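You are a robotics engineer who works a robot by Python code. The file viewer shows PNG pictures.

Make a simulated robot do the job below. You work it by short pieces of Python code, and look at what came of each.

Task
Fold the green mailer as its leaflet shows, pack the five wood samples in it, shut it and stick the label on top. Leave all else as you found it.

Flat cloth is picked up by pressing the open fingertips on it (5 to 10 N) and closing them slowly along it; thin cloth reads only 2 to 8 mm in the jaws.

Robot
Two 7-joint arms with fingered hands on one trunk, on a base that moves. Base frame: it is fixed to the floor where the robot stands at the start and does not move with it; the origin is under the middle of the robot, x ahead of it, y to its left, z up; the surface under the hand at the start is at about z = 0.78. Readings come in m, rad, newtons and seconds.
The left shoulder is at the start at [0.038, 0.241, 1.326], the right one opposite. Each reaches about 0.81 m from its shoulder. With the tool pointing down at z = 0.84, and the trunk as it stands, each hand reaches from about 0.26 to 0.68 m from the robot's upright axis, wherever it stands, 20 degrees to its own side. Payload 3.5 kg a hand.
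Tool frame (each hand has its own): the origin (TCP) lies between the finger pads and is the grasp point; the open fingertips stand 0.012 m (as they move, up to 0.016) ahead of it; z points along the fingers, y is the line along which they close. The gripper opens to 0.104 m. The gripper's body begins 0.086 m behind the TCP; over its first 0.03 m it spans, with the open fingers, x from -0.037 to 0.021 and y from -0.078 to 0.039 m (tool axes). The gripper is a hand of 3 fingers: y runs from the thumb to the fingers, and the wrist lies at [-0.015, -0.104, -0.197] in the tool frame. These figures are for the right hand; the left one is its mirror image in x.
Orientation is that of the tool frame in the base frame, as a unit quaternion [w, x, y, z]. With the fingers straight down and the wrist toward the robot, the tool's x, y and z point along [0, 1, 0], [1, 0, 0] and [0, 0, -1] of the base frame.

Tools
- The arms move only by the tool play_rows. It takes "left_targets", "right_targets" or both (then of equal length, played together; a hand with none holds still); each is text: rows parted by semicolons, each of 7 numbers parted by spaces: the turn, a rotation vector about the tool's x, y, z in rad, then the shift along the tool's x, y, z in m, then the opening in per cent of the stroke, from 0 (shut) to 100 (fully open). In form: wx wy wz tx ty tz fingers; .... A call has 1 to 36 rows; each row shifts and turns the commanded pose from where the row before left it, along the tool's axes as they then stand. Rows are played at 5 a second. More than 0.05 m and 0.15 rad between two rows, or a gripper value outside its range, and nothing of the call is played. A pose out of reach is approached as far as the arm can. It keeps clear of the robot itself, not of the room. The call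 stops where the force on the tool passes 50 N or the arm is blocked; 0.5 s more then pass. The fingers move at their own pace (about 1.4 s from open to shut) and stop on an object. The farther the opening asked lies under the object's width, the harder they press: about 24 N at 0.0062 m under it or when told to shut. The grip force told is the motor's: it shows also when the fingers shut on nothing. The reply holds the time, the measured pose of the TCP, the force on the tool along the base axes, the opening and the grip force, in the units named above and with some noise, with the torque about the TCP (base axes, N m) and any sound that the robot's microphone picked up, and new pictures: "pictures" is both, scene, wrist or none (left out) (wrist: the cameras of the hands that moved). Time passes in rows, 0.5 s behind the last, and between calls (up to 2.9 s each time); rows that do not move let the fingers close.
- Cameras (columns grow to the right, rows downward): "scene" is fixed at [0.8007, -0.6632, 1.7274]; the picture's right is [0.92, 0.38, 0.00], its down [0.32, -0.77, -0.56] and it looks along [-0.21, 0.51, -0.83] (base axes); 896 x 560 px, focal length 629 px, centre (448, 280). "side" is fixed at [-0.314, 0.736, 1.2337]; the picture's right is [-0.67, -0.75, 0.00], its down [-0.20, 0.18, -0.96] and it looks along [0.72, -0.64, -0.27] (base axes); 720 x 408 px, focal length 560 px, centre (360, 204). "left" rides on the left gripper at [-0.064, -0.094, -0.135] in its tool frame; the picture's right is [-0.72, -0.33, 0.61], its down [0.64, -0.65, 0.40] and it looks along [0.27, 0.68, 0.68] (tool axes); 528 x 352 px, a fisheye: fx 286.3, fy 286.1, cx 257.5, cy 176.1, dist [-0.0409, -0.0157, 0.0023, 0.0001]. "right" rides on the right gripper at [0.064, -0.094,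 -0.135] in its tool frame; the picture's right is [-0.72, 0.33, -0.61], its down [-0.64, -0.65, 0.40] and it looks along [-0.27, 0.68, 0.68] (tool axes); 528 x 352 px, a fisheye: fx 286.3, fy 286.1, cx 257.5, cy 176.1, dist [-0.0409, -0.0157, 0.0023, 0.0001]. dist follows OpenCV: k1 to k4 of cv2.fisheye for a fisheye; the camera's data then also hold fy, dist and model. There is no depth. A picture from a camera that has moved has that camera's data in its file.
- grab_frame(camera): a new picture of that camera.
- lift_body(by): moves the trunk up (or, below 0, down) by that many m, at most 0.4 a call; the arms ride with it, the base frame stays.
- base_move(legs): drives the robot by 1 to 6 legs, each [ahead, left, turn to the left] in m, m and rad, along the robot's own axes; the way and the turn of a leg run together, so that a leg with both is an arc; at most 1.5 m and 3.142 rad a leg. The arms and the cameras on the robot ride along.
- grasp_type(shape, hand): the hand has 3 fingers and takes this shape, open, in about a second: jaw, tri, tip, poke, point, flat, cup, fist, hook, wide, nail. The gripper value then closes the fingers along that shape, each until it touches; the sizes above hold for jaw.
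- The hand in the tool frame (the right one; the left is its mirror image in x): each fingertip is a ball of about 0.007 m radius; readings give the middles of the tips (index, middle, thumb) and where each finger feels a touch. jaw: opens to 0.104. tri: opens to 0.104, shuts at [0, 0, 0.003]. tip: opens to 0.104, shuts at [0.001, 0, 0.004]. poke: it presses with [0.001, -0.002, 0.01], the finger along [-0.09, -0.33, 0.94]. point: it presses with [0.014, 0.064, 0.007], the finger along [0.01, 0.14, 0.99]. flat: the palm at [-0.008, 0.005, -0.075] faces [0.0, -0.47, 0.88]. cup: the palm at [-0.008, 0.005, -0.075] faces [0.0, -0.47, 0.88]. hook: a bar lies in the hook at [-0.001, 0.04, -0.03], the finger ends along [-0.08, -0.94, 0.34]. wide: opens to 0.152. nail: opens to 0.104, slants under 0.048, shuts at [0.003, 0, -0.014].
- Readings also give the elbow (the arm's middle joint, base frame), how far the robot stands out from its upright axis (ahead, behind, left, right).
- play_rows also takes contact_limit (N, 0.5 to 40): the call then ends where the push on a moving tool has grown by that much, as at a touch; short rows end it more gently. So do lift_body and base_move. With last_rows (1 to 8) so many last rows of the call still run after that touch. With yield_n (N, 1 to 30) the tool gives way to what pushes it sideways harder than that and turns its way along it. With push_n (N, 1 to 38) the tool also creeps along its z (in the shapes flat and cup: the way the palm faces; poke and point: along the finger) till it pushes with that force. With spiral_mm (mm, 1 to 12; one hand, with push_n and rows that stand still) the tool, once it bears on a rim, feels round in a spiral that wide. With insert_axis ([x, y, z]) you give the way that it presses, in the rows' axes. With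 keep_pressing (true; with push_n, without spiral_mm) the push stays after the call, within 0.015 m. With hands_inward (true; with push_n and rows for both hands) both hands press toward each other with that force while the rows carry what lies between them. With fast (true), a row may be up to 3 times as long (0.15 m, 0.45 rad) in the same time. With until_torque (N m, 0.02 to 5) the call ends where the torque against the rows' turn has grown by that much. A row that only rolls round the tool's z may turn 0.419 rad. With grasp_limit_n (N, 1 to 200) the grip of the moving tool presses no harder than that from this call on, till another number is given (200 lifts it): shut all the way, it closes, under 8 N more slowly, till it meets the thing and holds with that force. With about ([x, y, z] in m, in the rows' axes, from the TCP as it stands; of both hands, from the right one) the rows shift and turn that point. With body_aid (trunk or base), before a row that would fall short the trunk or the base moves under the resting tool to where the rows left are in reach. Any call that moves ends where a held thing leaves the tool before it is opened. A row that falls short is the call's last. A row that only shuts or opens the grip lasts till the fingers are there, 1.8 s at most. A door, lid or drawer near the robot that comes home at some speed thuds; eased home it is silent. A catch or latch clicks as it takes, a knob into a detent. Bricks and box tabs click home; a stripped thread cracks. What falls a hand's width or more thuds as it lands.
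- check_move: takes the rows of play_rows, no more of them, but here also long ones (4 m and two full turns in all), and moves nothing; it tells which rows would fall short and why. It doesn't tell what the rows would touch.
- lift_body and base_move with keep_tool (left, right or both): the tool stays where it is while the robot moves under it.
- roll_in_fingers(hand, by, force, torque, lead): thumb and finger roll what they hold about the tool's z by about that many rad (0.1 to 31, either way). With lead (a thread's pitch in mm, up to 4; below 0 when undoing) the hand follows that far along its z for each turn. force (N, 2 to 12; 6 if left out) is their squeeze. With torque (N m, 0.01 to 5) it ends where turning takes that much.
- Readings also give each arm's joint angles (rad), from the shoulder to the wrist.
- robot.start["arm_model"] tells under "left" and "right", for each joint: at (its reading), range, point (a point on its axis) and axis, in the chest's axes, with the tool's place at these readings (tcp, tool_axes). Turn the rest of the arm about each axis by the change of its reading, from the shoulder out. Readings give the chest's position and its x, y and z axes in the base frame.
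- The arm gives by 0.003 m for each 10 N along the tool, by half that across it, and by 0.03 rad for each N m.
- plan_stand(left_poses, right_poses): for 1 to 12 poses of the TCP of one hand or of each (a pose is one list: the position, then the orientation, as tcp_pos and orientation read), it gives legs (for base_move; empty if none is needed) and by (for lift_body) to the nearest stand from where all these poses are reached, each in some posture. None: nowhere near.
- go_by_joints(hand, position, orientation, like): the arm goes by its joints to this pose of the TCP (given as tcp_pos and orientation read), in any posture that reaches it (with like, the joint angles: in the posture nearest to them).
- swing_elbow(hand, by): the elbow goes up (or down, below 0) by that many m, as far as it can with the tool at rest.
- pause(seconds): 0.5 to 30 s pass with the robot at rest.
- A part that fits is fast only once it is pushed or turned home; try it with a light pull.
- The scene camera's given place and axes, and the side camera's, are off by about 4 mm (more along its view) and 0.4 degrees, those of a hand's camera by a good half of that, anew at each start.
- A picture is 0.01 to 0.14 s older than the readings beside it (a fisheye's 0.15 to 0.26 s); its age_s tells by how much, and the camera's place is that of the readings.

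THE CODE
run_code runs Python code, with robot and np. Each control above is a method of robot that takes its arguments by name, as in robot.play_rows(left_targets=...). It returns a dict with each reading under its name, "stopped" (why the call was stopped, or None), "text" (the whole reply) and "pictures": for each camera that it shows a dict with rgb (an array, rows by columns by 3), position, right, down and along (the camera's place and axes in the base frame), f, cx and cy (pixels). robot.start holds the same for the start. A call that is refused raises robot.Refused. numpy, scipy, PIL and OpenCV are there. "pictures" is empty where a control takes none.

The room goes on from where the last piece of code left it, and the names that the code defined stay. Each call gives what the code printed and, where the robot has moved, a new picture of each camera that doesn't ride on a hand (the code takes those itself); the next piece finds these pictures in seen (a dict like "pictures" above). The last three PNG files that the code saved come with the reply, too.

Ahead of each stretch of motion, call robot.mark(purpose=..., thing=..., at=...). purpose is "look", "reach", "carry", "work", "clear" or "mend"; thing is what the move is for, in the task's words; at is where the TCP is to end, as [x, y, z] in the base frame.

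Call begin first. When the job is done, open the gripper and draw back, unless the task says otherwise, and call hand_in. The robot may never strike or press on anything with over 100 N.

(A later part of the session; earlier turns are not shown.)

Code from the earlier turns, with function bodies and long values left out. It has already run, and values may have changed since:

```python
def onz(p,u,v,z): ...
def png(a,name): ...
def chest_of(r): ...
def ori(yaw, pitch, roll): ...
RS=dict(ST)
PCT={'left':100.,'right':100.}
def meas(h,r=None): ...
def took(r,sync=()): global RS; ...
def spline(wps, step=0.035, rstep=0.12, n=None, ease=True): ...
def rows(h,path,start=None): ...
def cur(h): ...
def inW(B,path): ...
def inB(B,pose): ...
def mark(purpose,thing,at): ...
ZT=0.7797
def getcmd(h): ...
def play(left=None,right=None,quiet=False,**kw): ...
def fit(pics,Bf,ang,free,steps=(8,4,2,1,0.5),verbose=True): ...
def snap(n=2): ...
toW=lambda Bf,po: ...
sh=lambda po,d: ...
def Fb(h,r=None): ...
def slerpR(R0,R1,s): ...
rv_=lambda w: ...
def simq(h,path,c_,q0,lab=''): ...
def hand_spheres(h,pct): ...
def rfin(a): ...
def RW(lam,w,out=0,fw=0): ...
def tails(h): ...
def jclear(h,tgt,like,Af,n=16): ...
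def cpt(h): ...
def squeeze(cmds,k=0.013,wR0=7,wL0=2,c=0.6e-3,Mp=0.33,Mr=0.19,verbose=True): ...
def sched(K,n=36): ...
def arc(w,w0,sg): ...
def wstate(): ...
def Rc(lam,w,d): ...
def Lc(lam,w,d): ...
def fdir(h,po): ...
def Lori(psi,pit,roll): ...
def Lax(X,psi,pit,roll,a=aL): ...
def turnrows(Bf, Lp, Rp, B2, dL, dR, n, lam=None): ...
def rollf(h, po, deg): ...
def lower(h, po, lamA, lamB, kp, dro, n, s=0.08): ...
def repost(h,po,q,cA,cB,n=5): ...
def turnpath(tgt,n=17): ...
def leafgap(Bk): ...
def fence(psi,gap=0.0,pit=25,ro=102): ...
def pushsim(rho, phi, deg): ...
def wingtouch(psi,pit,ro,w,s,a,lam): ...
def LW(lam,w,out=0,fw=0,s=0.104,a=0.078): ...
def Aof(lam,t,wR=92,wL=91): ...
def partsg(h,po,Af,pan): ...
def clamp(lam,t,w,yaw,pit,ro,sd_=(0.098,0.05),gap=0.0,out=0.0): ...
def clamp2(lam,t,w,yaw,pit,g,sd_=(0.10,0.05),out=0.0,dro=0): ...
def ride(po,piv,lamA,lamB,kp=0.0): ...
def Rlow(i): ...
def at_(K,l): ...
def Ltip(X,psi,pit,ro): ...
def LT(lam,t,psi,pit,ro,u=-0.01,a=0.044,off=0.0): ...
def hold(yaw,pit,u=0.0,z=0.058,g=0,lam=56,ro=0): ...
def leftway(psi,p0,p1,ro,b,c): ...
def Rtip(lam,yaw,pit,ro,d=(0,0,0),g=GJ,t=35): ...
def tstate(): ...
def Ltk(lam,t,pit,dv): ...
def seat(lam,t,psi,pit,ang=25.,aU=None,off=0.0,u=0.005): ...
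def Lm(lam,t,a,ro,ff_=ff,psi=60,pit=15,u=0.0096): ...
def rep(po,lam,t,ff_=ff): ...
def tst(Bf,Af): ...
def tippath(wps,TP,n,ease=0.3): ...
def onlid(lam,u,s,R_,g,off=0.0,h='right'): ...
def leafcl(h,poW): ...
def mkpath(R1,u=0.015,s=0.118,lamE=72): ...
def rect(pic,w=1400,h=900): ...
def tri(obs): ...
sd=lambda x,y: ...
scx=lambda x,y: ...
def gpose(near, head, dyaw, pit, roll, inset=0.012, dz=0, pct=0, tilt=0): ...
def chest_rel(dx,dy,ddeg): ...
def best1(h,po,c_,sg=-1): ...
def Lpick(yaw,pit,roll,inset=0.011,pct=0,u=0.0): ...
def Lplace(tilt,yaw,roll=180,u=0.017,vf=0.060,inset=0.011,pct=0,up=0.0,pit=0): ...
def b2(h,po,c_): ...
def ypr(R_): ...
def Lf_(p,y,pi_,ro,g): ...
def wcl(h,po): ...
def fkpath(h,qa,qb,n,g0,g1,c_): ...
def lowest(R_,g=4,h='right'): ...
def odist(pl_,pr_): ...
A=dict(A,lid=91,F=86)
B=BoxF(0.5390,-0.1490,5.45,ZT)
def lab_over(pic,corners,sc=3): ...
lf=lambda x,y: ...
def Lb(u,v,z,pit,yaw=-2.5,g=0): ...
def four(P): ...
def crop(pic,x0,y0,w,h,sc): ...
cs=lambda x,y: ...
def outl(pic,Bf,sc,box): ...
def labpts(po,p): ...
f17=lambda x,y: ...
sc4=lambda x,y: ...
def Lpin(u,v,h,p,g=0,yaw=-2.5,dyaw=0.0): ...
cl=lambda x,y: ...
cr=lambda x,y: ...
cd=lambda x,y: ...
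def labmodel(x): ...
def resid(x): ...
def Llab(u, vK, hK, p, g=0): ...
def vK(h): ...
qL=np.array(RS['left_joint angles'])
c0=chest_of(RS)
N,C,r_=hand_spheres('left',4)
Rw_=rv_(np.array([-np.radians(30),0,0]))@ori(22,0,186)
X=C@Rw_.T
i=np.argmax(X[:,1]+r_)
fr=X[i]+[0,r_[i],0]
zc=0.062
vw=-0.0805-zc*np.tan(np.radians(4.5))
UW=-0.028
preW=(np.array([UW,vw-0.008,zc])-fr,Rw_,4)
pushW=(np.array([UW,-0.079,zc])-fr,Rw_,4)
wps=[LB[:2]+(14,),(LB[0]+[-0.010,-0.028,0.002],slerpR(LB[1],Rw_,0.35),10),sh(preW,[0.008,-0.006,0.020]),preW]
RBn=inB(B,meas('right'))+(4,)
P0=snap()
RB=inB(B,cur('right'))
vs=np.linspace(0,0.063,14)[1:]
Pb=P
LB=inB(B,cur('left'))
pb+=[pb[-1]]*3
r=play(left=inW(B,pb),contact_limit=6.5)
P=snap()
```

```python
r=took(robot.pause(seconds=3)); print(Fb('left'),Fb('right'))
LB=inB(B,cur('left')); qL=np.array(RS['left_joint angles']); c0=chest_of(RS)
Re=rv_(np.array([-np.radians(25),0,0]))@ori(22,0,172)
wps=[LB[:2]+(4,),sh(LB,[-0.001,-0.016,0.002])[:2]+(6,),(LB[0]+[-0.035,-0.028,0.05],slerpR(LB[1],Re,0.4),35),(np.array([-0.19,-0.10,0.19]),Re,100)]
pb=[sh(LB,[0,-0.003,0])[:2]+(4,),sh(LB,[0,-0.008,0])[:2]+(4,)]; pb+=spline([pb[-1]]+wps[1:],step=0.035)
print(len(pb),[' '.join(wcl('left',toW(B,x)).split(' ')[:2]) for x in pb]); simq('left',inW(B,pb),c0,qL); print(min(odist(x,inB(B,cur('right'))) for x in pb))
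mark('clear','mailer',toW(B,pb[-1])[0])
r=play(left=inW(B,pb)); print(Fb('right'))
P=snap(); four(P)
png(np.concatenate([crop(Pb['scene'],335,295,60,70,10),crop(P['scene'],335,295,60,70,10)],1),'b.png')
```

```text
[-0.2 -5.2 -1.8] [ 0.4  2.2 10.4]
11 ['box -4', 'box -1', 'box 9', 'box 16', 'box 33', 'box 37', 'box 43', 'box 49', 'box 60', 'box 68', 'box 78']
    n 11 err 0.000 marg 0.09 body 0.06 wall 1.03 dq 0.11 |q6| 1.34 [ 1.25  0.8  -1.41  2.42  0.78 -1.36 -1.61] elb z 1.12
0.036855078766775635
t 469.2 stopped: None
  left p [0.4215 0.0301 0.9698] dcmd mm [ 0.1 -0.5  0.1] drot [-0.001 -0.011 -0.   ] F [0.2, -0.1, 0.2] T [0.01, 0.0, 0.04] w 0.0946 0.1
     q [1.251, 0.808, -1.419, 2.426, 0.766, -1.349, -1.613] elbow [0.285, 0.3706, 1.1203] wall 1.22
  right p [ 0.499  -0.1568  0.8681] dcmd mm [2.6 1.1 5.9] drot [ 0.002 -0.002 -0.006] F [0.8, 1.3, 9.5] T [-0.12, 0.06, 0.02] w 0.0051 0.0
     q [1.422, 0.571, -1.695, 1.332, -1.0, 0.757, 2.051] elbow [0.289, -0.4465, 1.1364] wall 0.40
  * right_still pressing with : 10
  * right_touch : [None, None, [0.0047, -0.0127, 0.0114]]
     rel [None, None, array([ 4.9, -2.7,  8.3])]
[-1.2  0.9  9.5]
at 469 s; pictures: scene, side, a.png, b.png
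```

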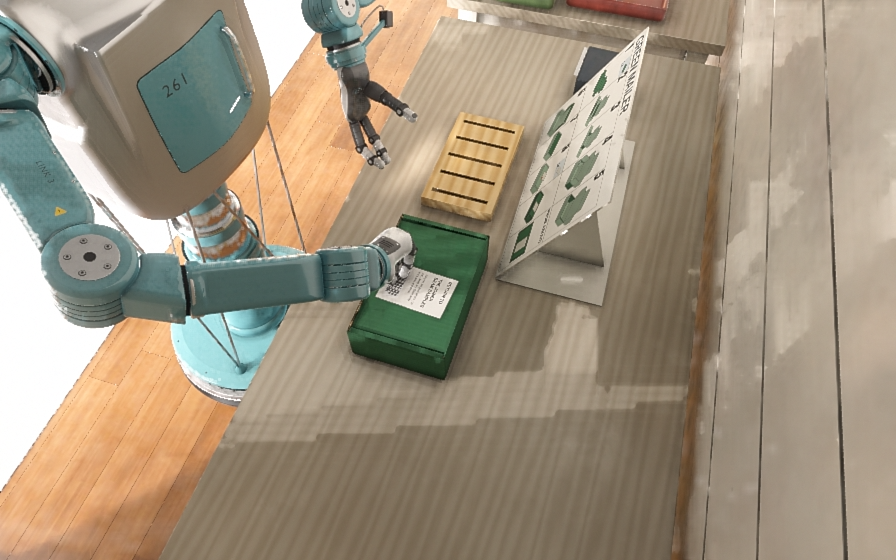

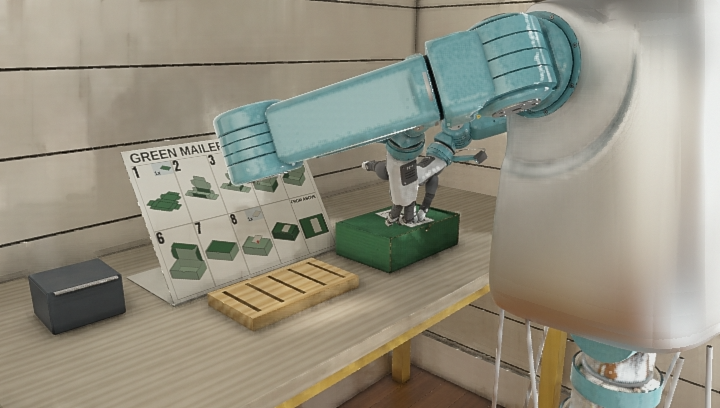

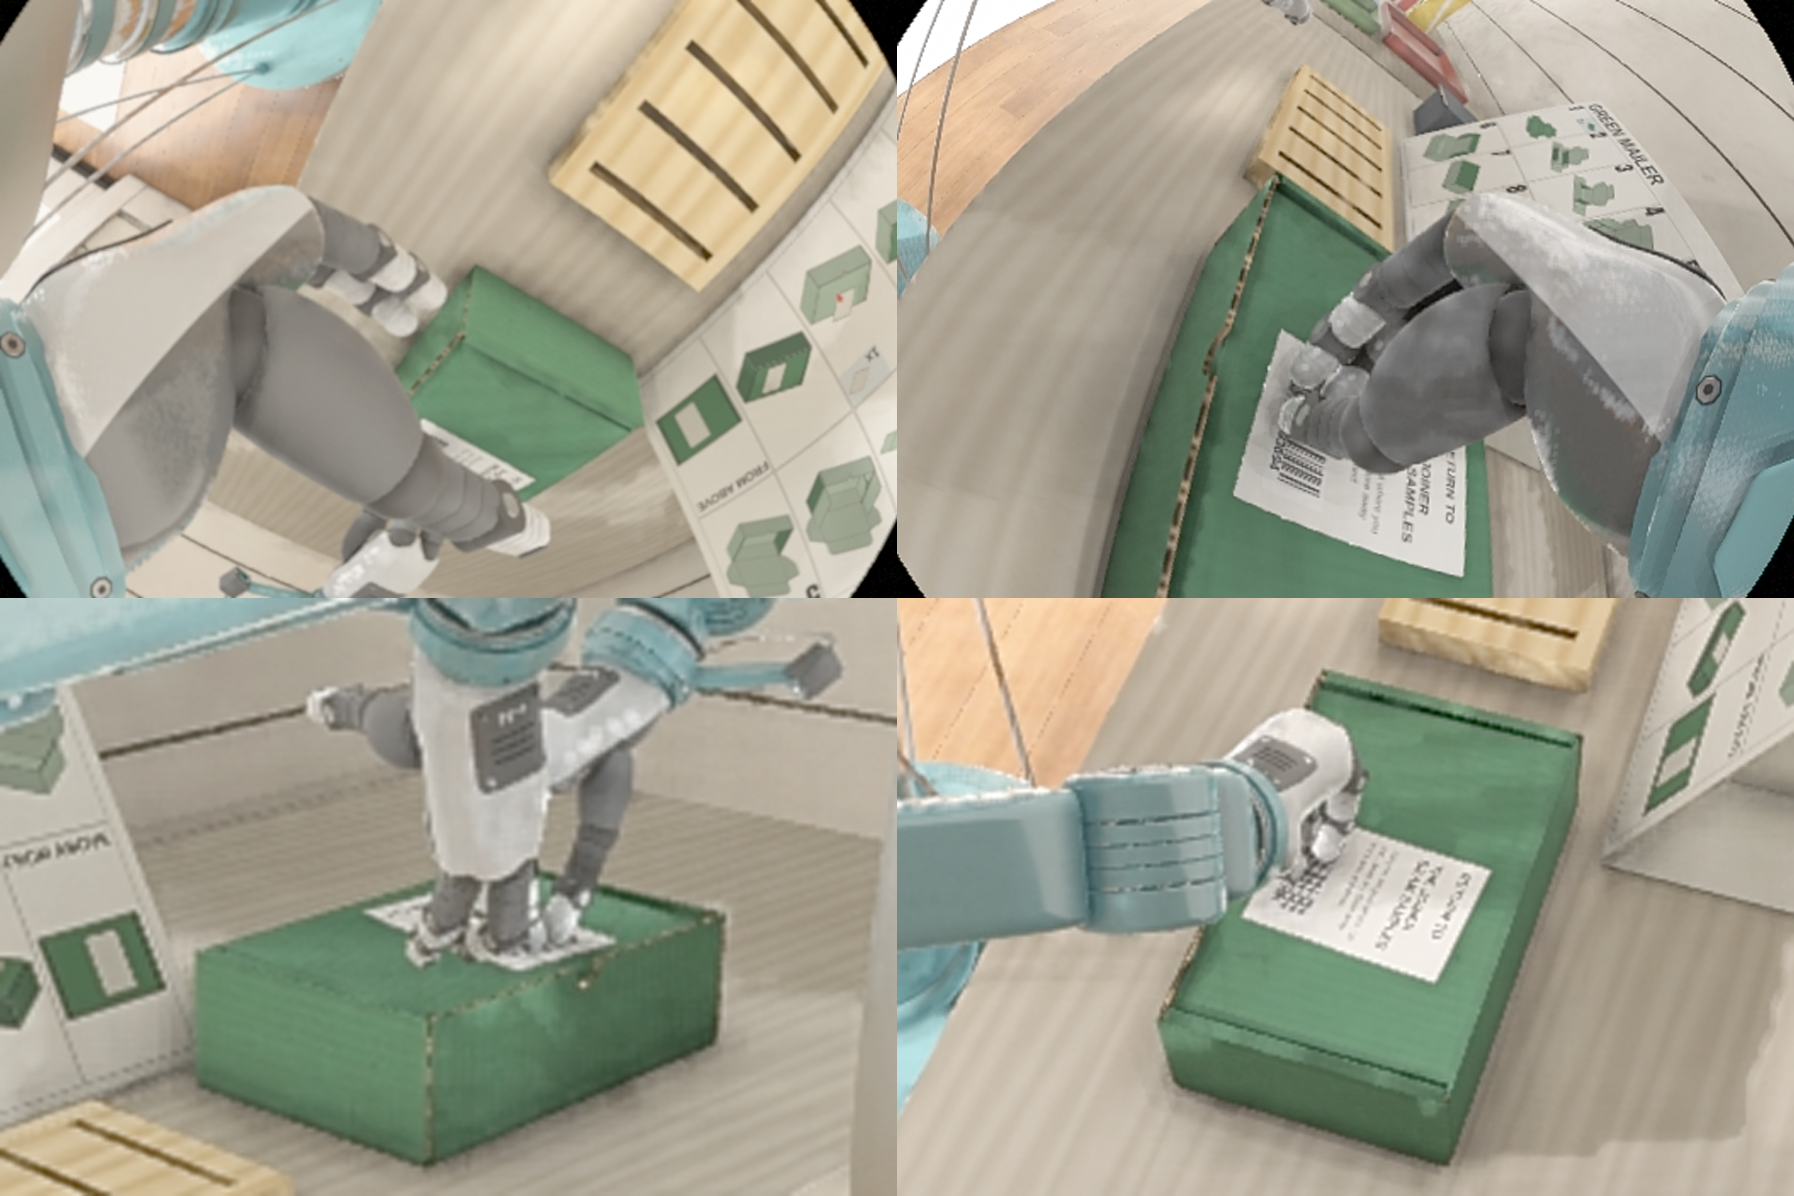

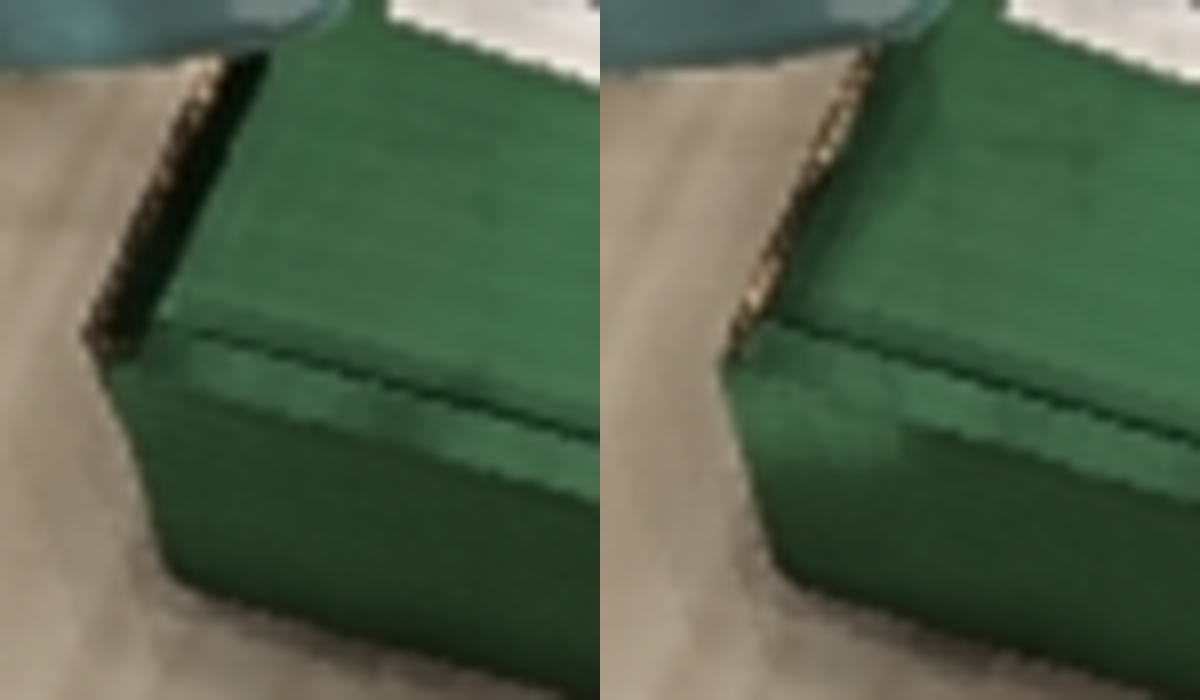

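```python
s4=lambda x,y,z:B.B(onz(P['scene'],260+(x-897)/2.99-0.3,190+(y-598)/2.99-0.3,ZT+z))
NRc,FRc,FLc=s4(1241,917,0.0755),s4(1436,984,0.0775),s4(1492,870,0.0775)
r4=lambda x,y,z:B.B(onz(P['right'],*f17(x-897,y),ZT+z))
print('scene',NRc.round(4),FRc.round(4),FLc.round(4)); NLr,NRr,FRr=r4(1281,328,0.0755),r4(1233,496,0.0755),r4(1464,577,0.0775); print('right cam',NLr.round(4),NRr.round(4),FRr.round(4))
ev=((FRc-NRc)+(FRr-NRr))[:2]; ev/=np.linalg.norm(ev); eu=np.array([ev[1],-ev[0]]); C0=((NRc+FRc+NRr+FRr)/4)[:2]-0.0388*eu; print('centre',C0,'yaw',np.degrees(np.arctan2(ev[0],ev[1])))
getcmd('right'); RB=inB(B,cur('right')); ct=cpt('right')[0]; off=RB[0]-ct; print(ct,off)
loc=[((ct[:2]-C0)@eu,(ct[:2]-C0)@ev),(0.017,-0.044),(0.025,-0.034),(0.025,0.0),(0.025,0.034),(0.015,0.044),(-0.015,0.044),(-0.025,0.034),(-0.025,0.0),(-0.025,-0.044)]
wps=[]
for a,b in loc:
    xy=C0+a*eu+b*ev; wps.append((np.r_[xy+off[:2],RB[0][2]+0.0008*(len(wps)>0)+0.022*(xy[1]-ct[1])],RB[1],4))
pb=spline(wps,step=0.012); pb+=[pb[-1]]; print(len(pb)); simq('right',inW(B,pb),c0,RS['right_joint angles']); print(min(leafcl('right',toW(B,x)) for x in pb),min(odist(inB(B,cur('left')),x) for x in pb))
t=robot.check_move(right_targets=rows('right',inW(B,pb)))['text'].split('\n')[0]; print(t)
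if t.startswith('every row') and abs(C0[0]-0.017)<0.01:
    mark('work','label',toW(B,pb[-1])[0])
    r=play(right=inW(B,pb),push_n=7); PCT['right']=4
    print(Fb('right'),cpt('right') if 'right_touch' in RS else None)
    P=snap(); four(P)
```

```text
scene [ 0.0502 -0.0601  0.0755] [0.0604 0.0542 0.0775] [-0.0176  0.0621  0.0775]
right cam [-0.0242 -0.052   0.0755] [ 0.0521 -0.0593  0.0755] [0.0624 0.0576 0.0775]
centre [0.0176 0.0015] yaw 5.088857511880207
[ 0.0135 -0.048   0.0755] [-0.0087  0.0048  0.007 ]
25
    n 25 err 0.000 marg 0.32 body 0.15 wall 0.40 dq 0.20 |q6| 0.74 [ 1.43  0.5  -1.71  1.29 -1.    0.74  2.07] elb z 1.14
0.09377163903999111 0.1342133869328188
every row is in reach
t 474.6 stopped: None
  left p [0.4218 0.0299 0.9697] dcmd mm [ 0.4 -0.7  0. ] drot [-0.001 -0.008 -0.001] F [-0.4, -0.1, -0.2] T [0.0, 0.01, -0.02] w 0.099 0.1
     q [1.251, 0.806, -1.421, 2.426, 0.764, -1.351, -1.611] elbow [0.2831, 0.371, 1.1193] wall 1.22
  right p [ 0.5033 -0.1326  0.8685] dcmd mm [1.5 0.4 3.6] drot [ 0.002 -0.002 -0.006] F [2.1, -0.7, 7.3] T [-0.08, 0.02, -0.02] w 0.0043 0.0
     q [1.429, 0.506, -1.705, 1.302, -1.014, 0.738, 2.091] elbow [0.3007, -0.4309, 1.1386] wall 0.42
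  * right_touch : [None, None, [0.0037, -0.0126, 0.0125]]
     rel [None, None, array([ 4.7, -3. ,  9.4])]
[0.9 2.  7.3] [array([-0.0102, -0.0405,  0.0748])]
at 475 s; pictures: scene, side, a.png
```

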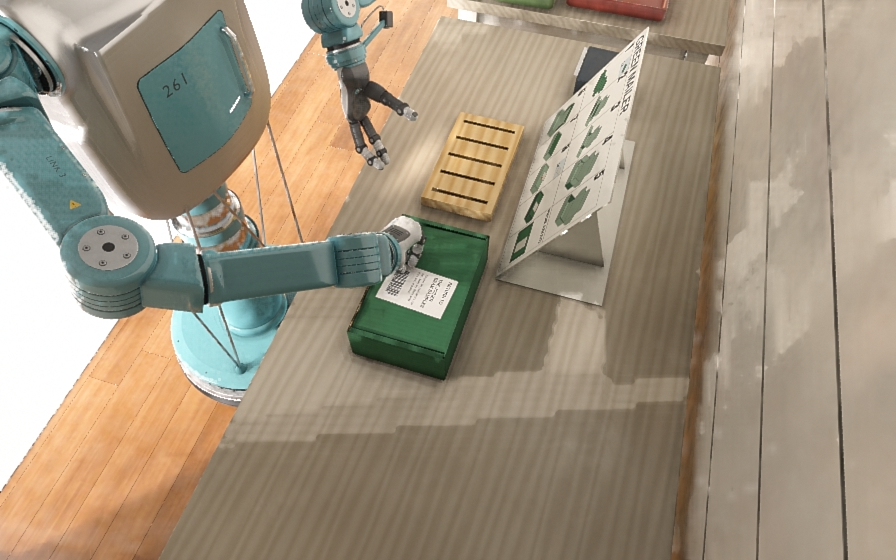

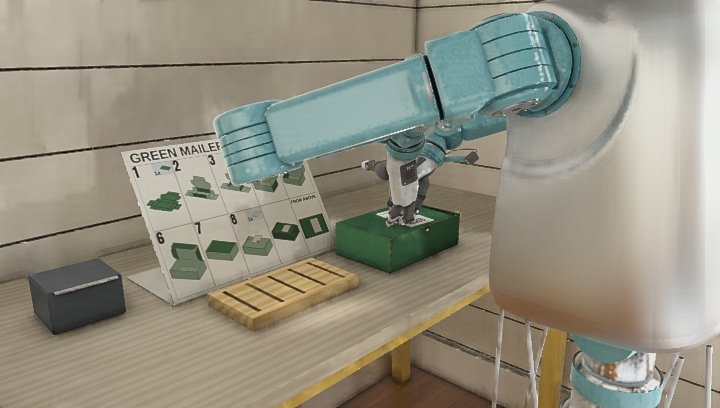

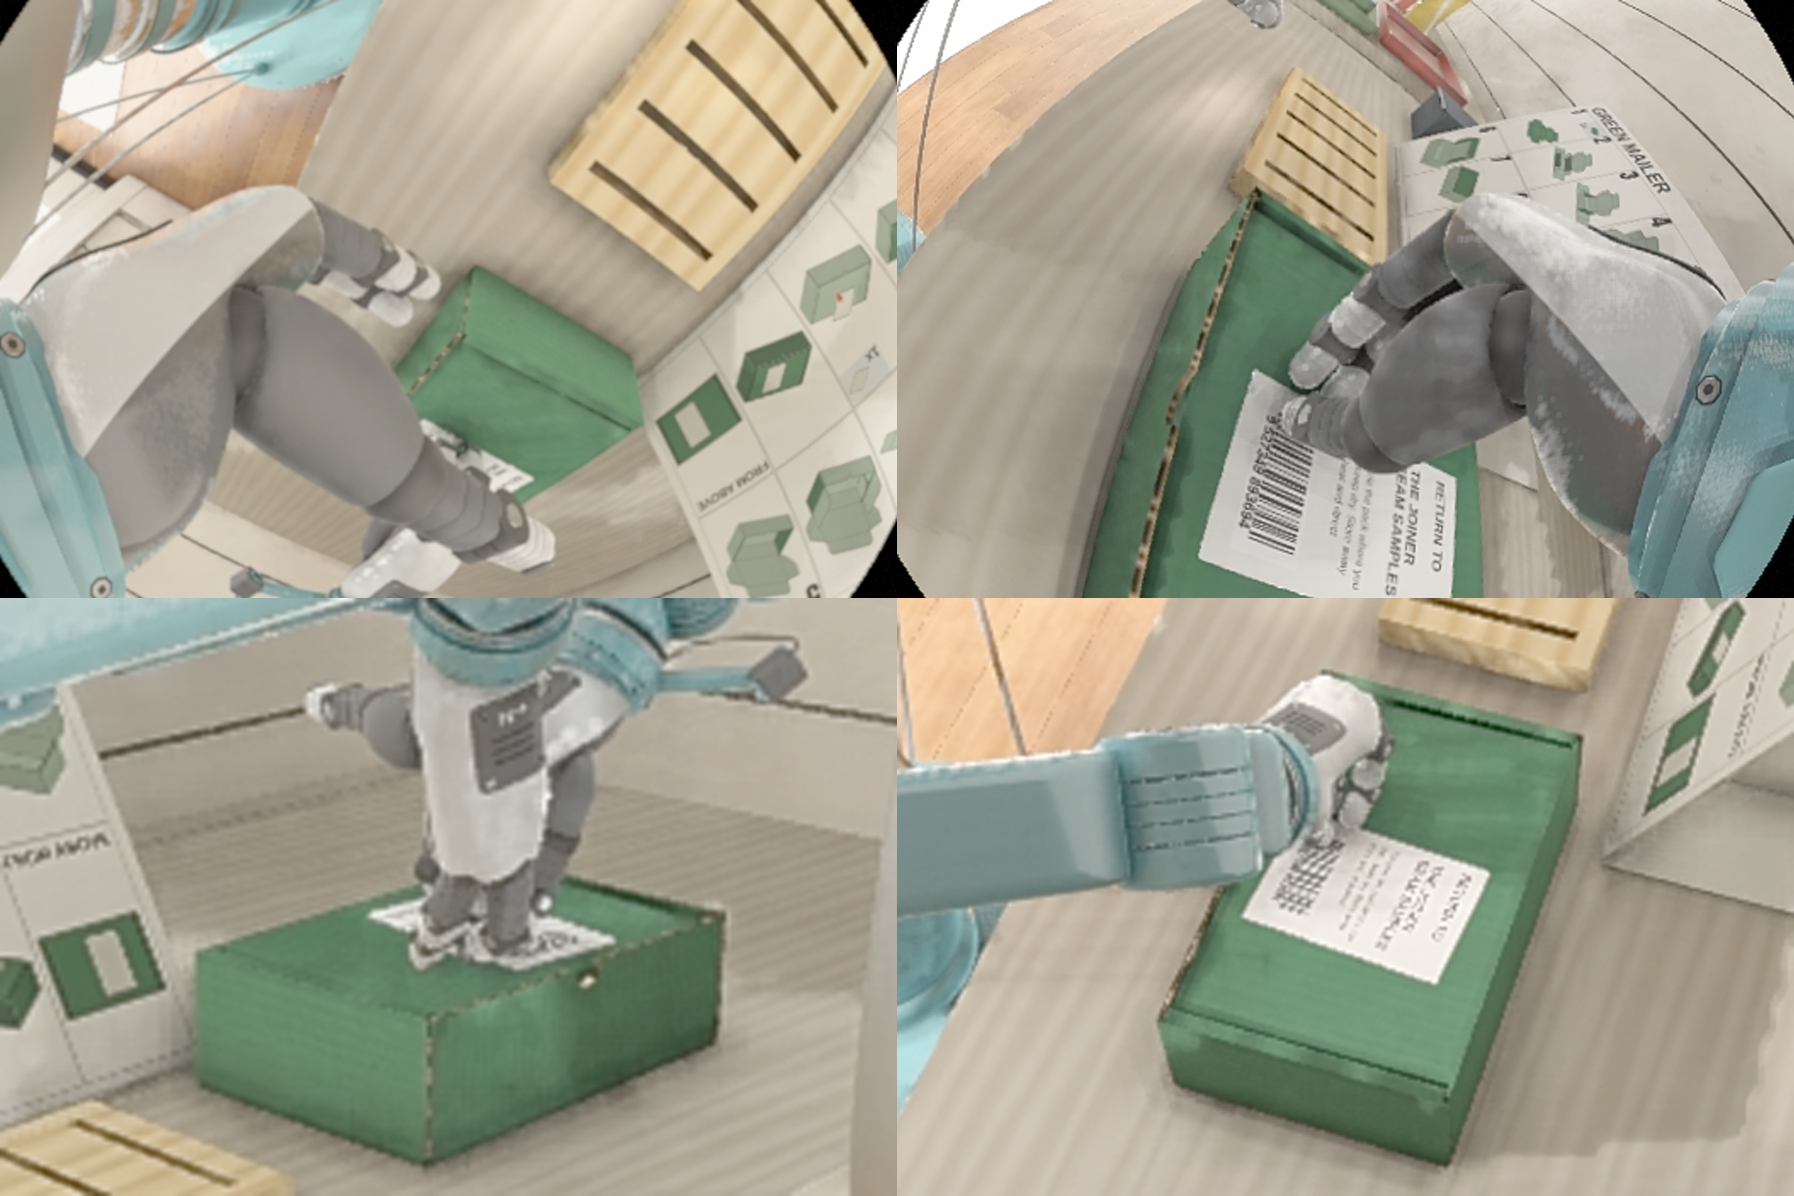

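```python
Pr_=P; RB=inB(B,cur('right')); qR=np.array(RS['right_joint angles']); c0=chest_of(RS)
Re=rv_(np.radians([0,14,0.]))@RB[1]
wps=[RB[:2]+(4,),sh(RB,[0.001,0,0.022])[:2]+(6,),(np.array([0.05,-0.045,0.16]),slerpR(RB[1],Re,0.45),45),(np.array([0.19,-0.075,0.20]),Re,100)]
pb=[sh(RB,[0,0,0.006])[:2]+(4,)]; pb+=spline([pb[0]]+wps[1:],step=0.035); pb+=[pb[-1]]
print(len(pb),[' '.join(wcl('right',toW(B,x)).split(' ')[:2]) for x in pb]); simq('right',inW(B,pb),c0,qR)
mark('clear','mailer',toW(B,pb[-1])[0])
r=play(right=inW(B,pb))
P=snap(6); four(P)
png(crop(P['scene'],340,205,160,180,6),'b.png'); png(crop(P['side'],325,185,150,95,9),'c.png')
```

```text
11 ['box -1', 'box 18', 'box 34', 'box 48', 'box 61', 'box 72', 'box 86', 'box 106', 'box 123', 'box 129', 'box 129']
    n 11 err 0.000 marg 0.72 body 0.22 wall 0.32 dq 0.08 |q6| 0.75 [ 1.43  0.97 -1.45  1.2  -0.64  1.29  1.67] elb z 1.17
t 477.2 stopped: None
  left p [0.422  0.0298 0.9696] dcmd mm [ 0.6 -0.8 -0.1] drot [-0.001 -0.008 -0.001] F [-0.5, 0.1, -0.9] T [0.01, -0.02, -0.01] w 0.099 0.1
     q [1.251, 0.806, -1.421, 2.426, 0.764, -1.351, -1.611] elbow [0.2831, 0.371, 1.1193] wall 1.22
  right p [ 0.4823 -0.3451  0.979 ] dcmd mm [-0.1  0.2 -0.7] drot [ 0.001 -0.003  0.002] F [-0.5, -0.9, 1.1] T [-0.03, -0.01, 0.0] w 0.0941 0.1
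     q [1.415, 0.97, -1.431, 1.208, -0.648, 1.286, 1.677] elbow [0.2133, -0.5392, 1.1651] wall 0.32
at 477 s; pictures: scene, side, a.png, b.png, c.png
```

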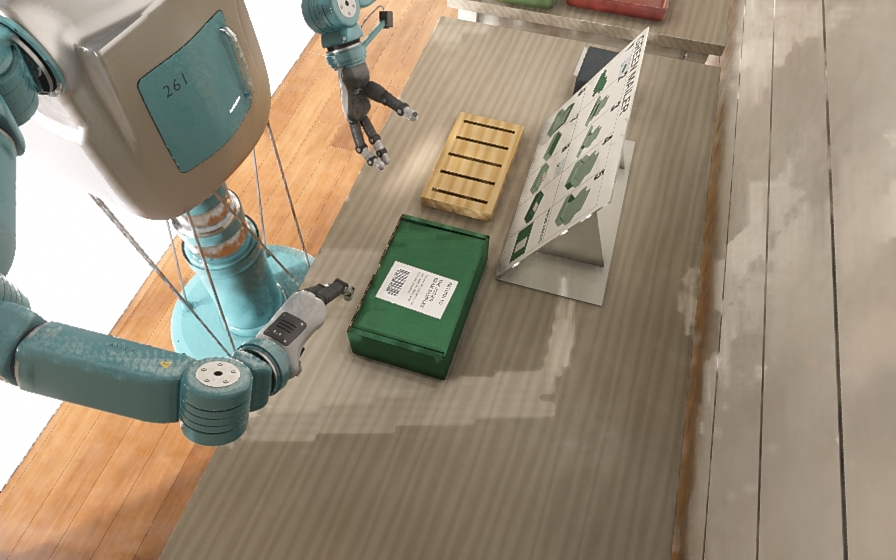

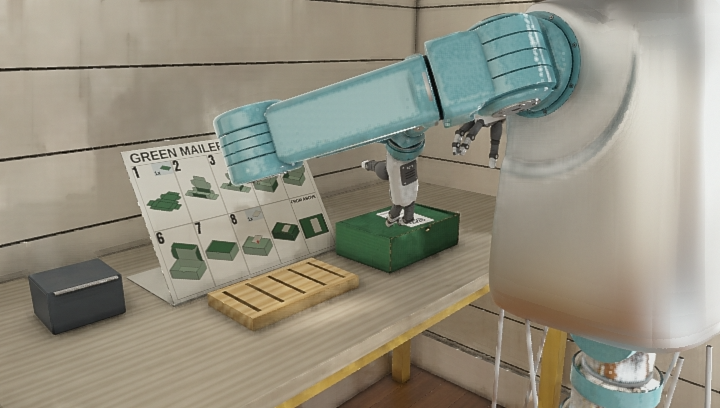

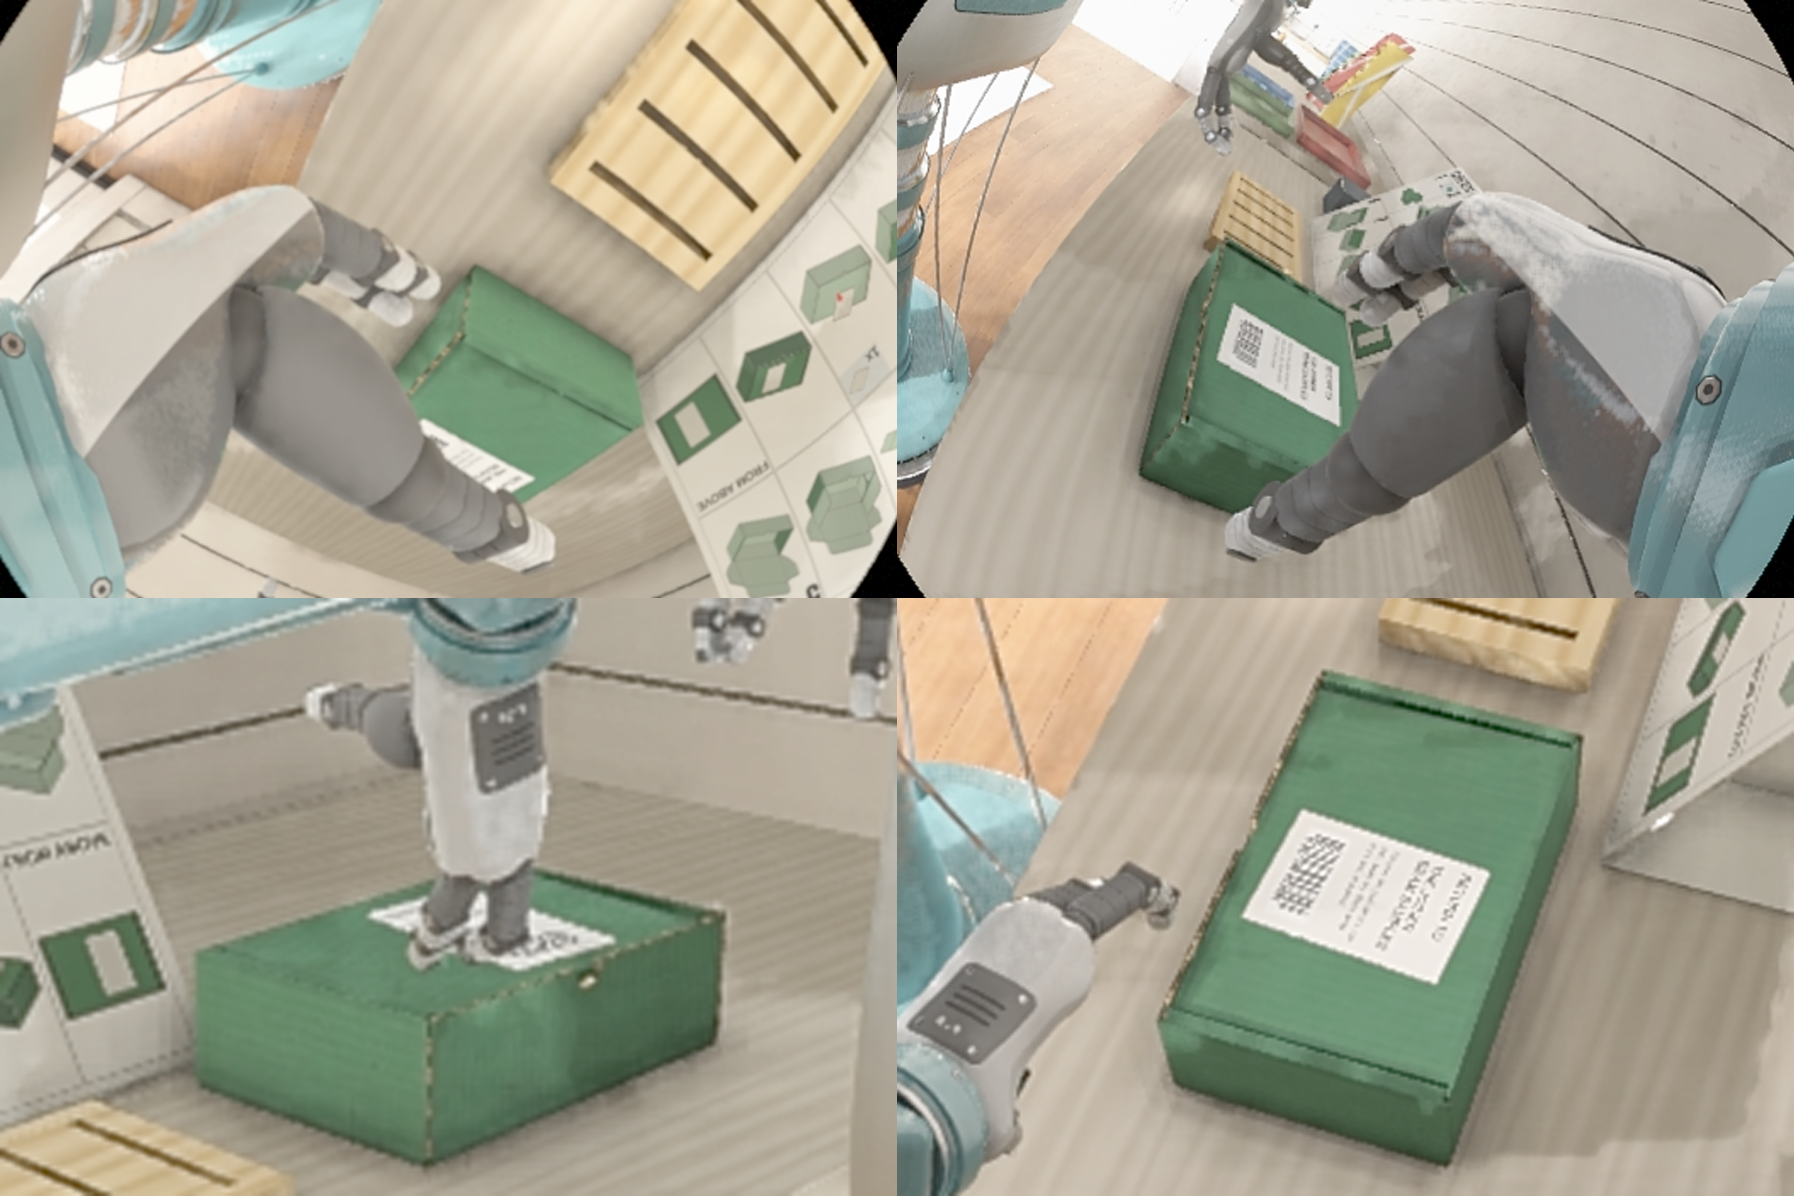

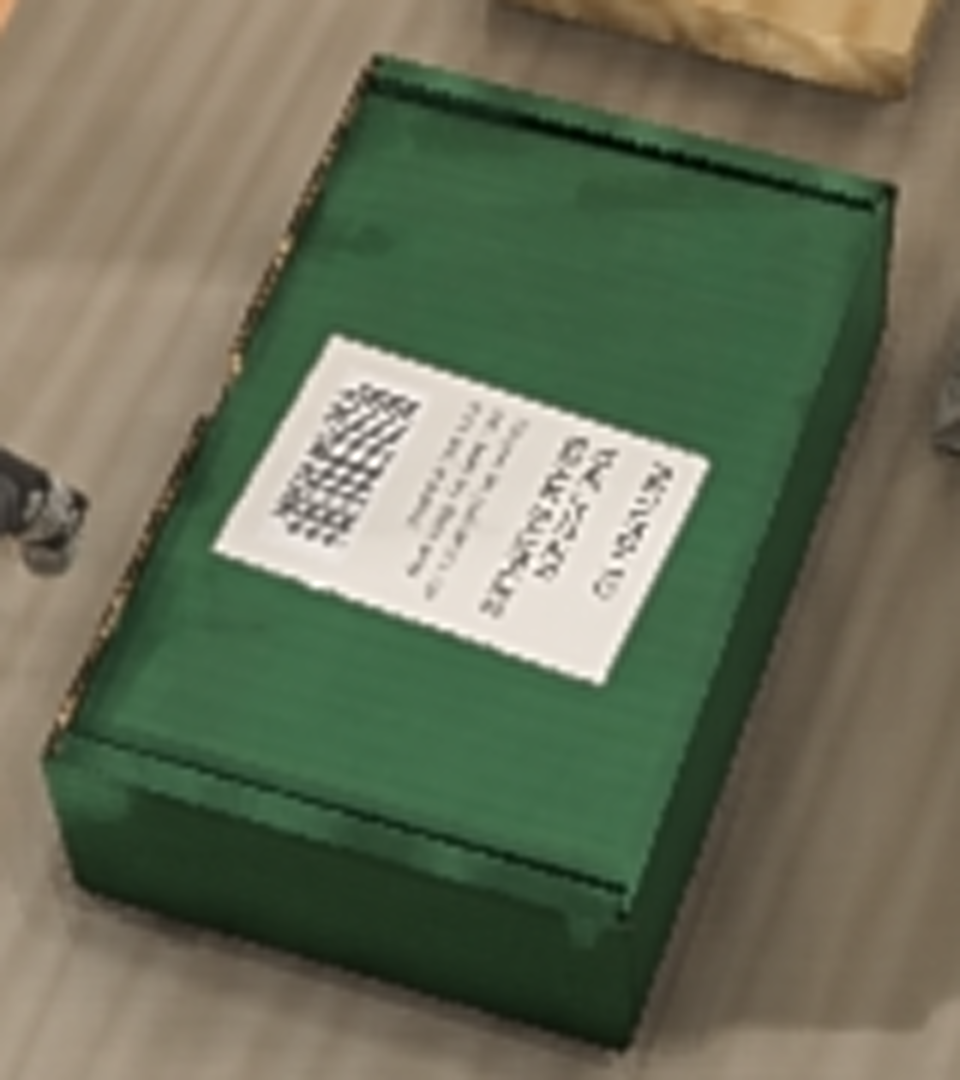

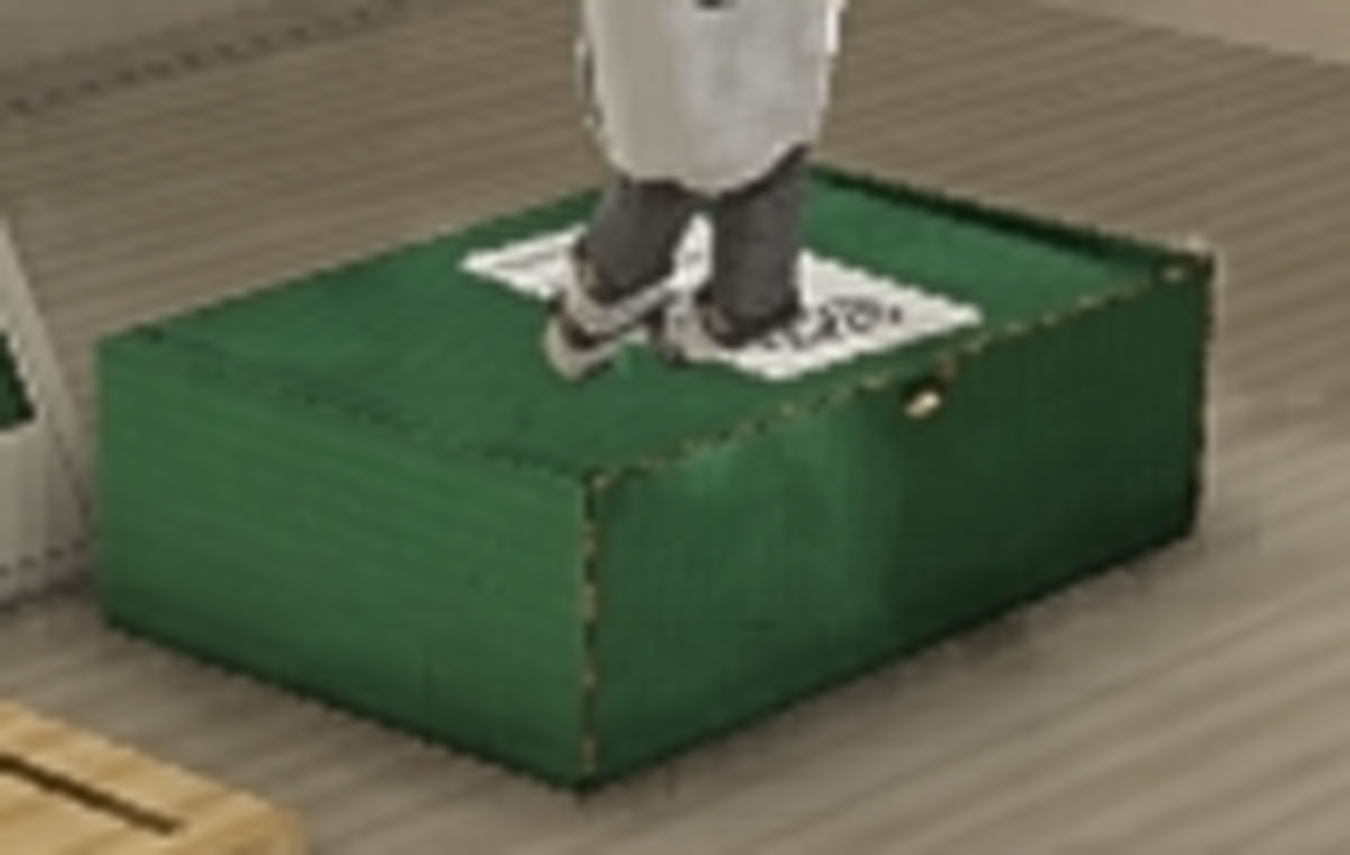

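```python
Pe=P
r=took(robot.pause(seconds=10)); print(r['text'].count('sound'),[k for k in r if 'sound' in k or 'heard' in k])
P=snap(6)
for k,bx in [('scene',(340,205,500,385)),('side',(325,195,475,280))]:
    d=np.abs(P[k]['rgb'].astype(float)-Pe[k]['rgb'])[bx[1]:bx[3],bx[0]:bx[2]].mean(2); print(k,'change mean %.2f p99.5 %.1f'%(d.mean(),np.percentile(d,99.5)))
S0=robot.start['pictures']
png(np.concatenate([S0['scene']['rgb'],P['scene']['rgb']],0),'a.png'); png(np.concatenate([S0['side']['rgb'],P['side']['rgb']],0),'b.png')
png(crop(P['right'],170,160,110,110,8),'c.png')
s6=lambda x,y:(P['scene'],340+(x+0.5)/6-0.5,205+(y+0.5)/6-0.5); d9=lambda x,y:(P['side'],325+(x+0.5)/9-0.5,185+(y+0.5)/9-0.5); r17=lambda x,y:(P['right'],*f17(x-897,y))
for k,o in {'NL':[s6(336,333),d9(783,380),r17(1235,304)],'NR':[s6(211,548),d9(985,318),r17(1217,358)],'FL':[s6(712,460),d9(458,263)],'FR':[s6(603,687),r17(1341,427)]}.items():
    X,e=tri(o); print(k,B.B(X).round(4),e)
```

```text
0 []
scene change mean 0.69 p99.5 5.0
side change mean 0.80 p99.5 7.8
NL [-0.0271 -0.0524  0.0736] [array([-0.3,  0.9]), array([-0.9, -0.5]), array([-0.9, -0.7])]
NR [ 0.0487 -0.0605  0.0732] [array([0.2, 0.4]), array([-0.1, -0.2]), array([-0.6, -0.5])]
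FL [-0.0162  0.0612  0.077 ] [array([-0.4,  0.1]), array([-0.3, -0.1])]
FR [0.0616 0.0548 0.0772] [array([0.1, 0.5]), array([-0.1, -0.6])]
at 490 s; pictures: scene, side, a.png, b.png, c.png
```

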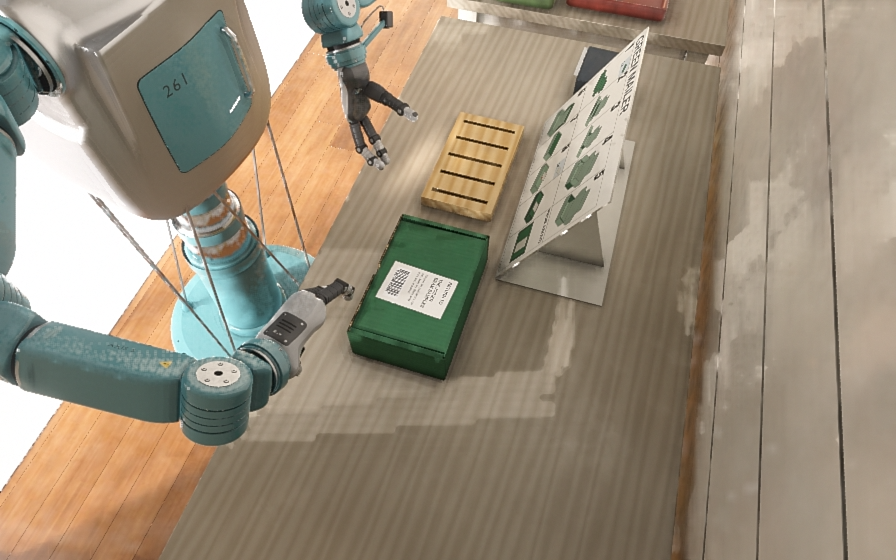

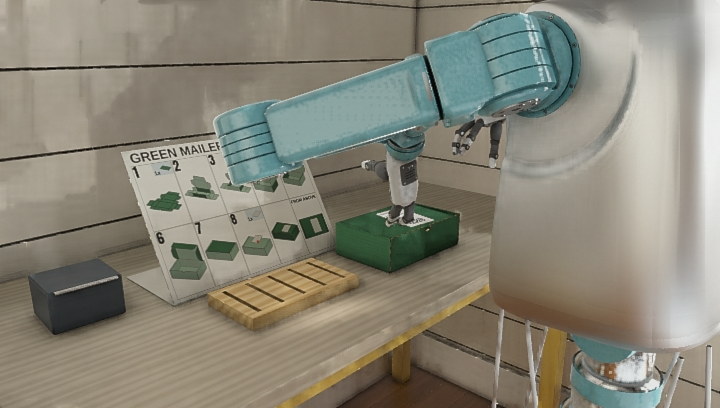

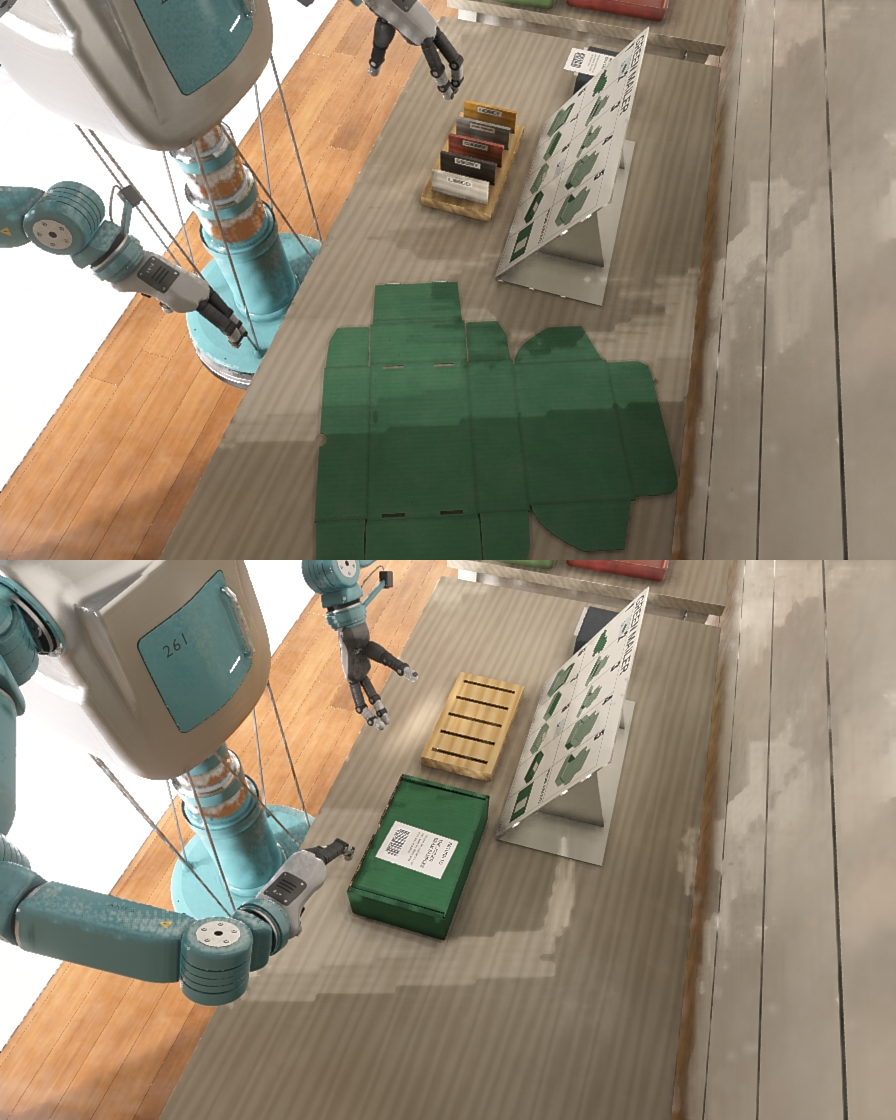

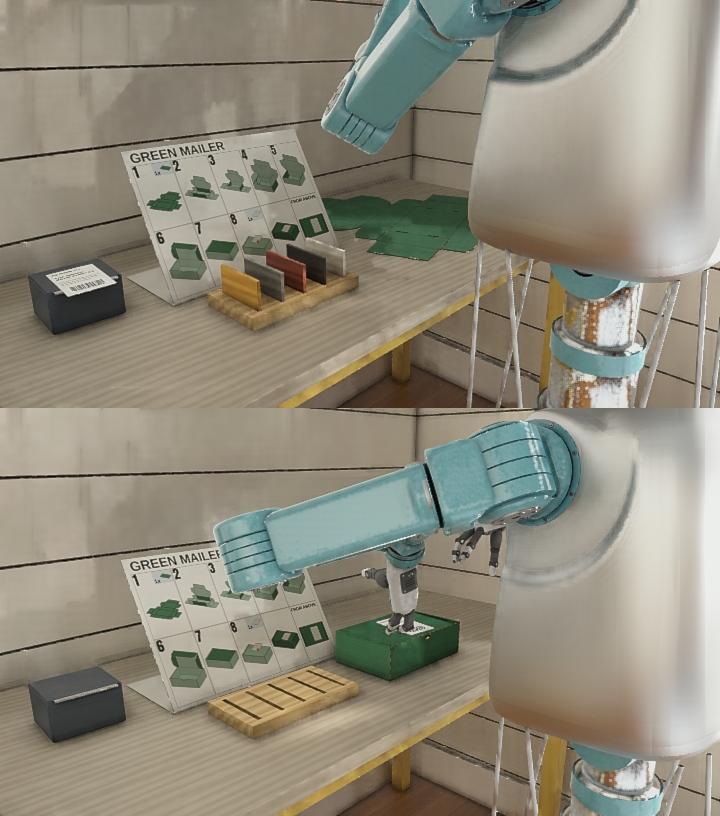

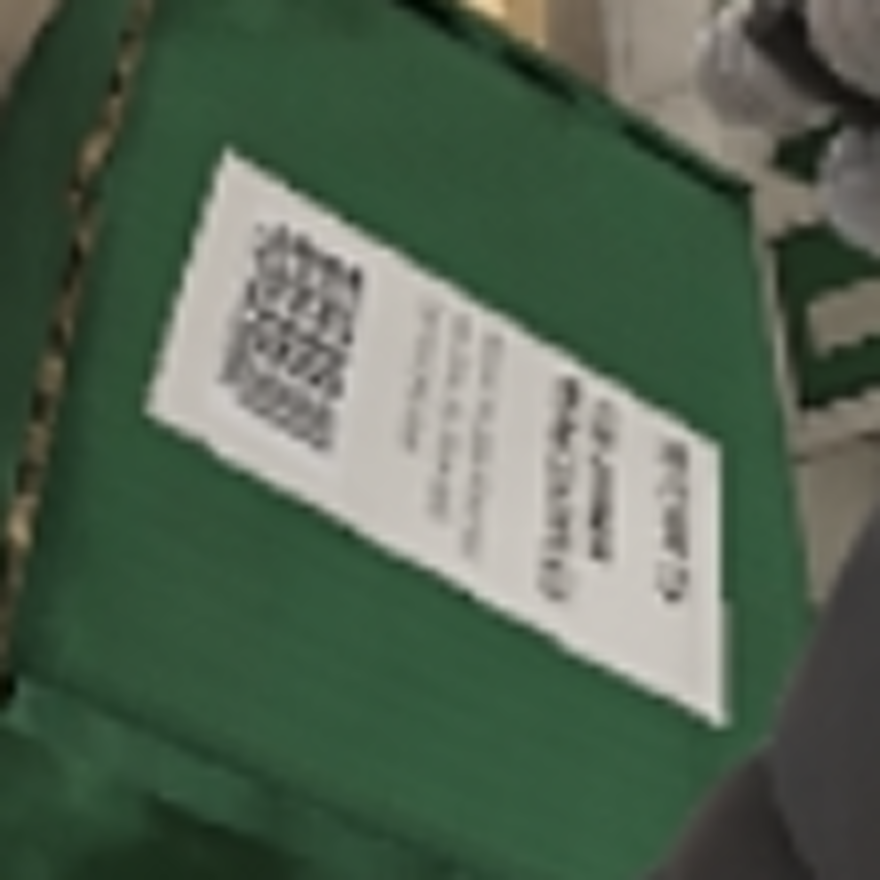

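Request:
hand_in()

```text
Handed in.
```

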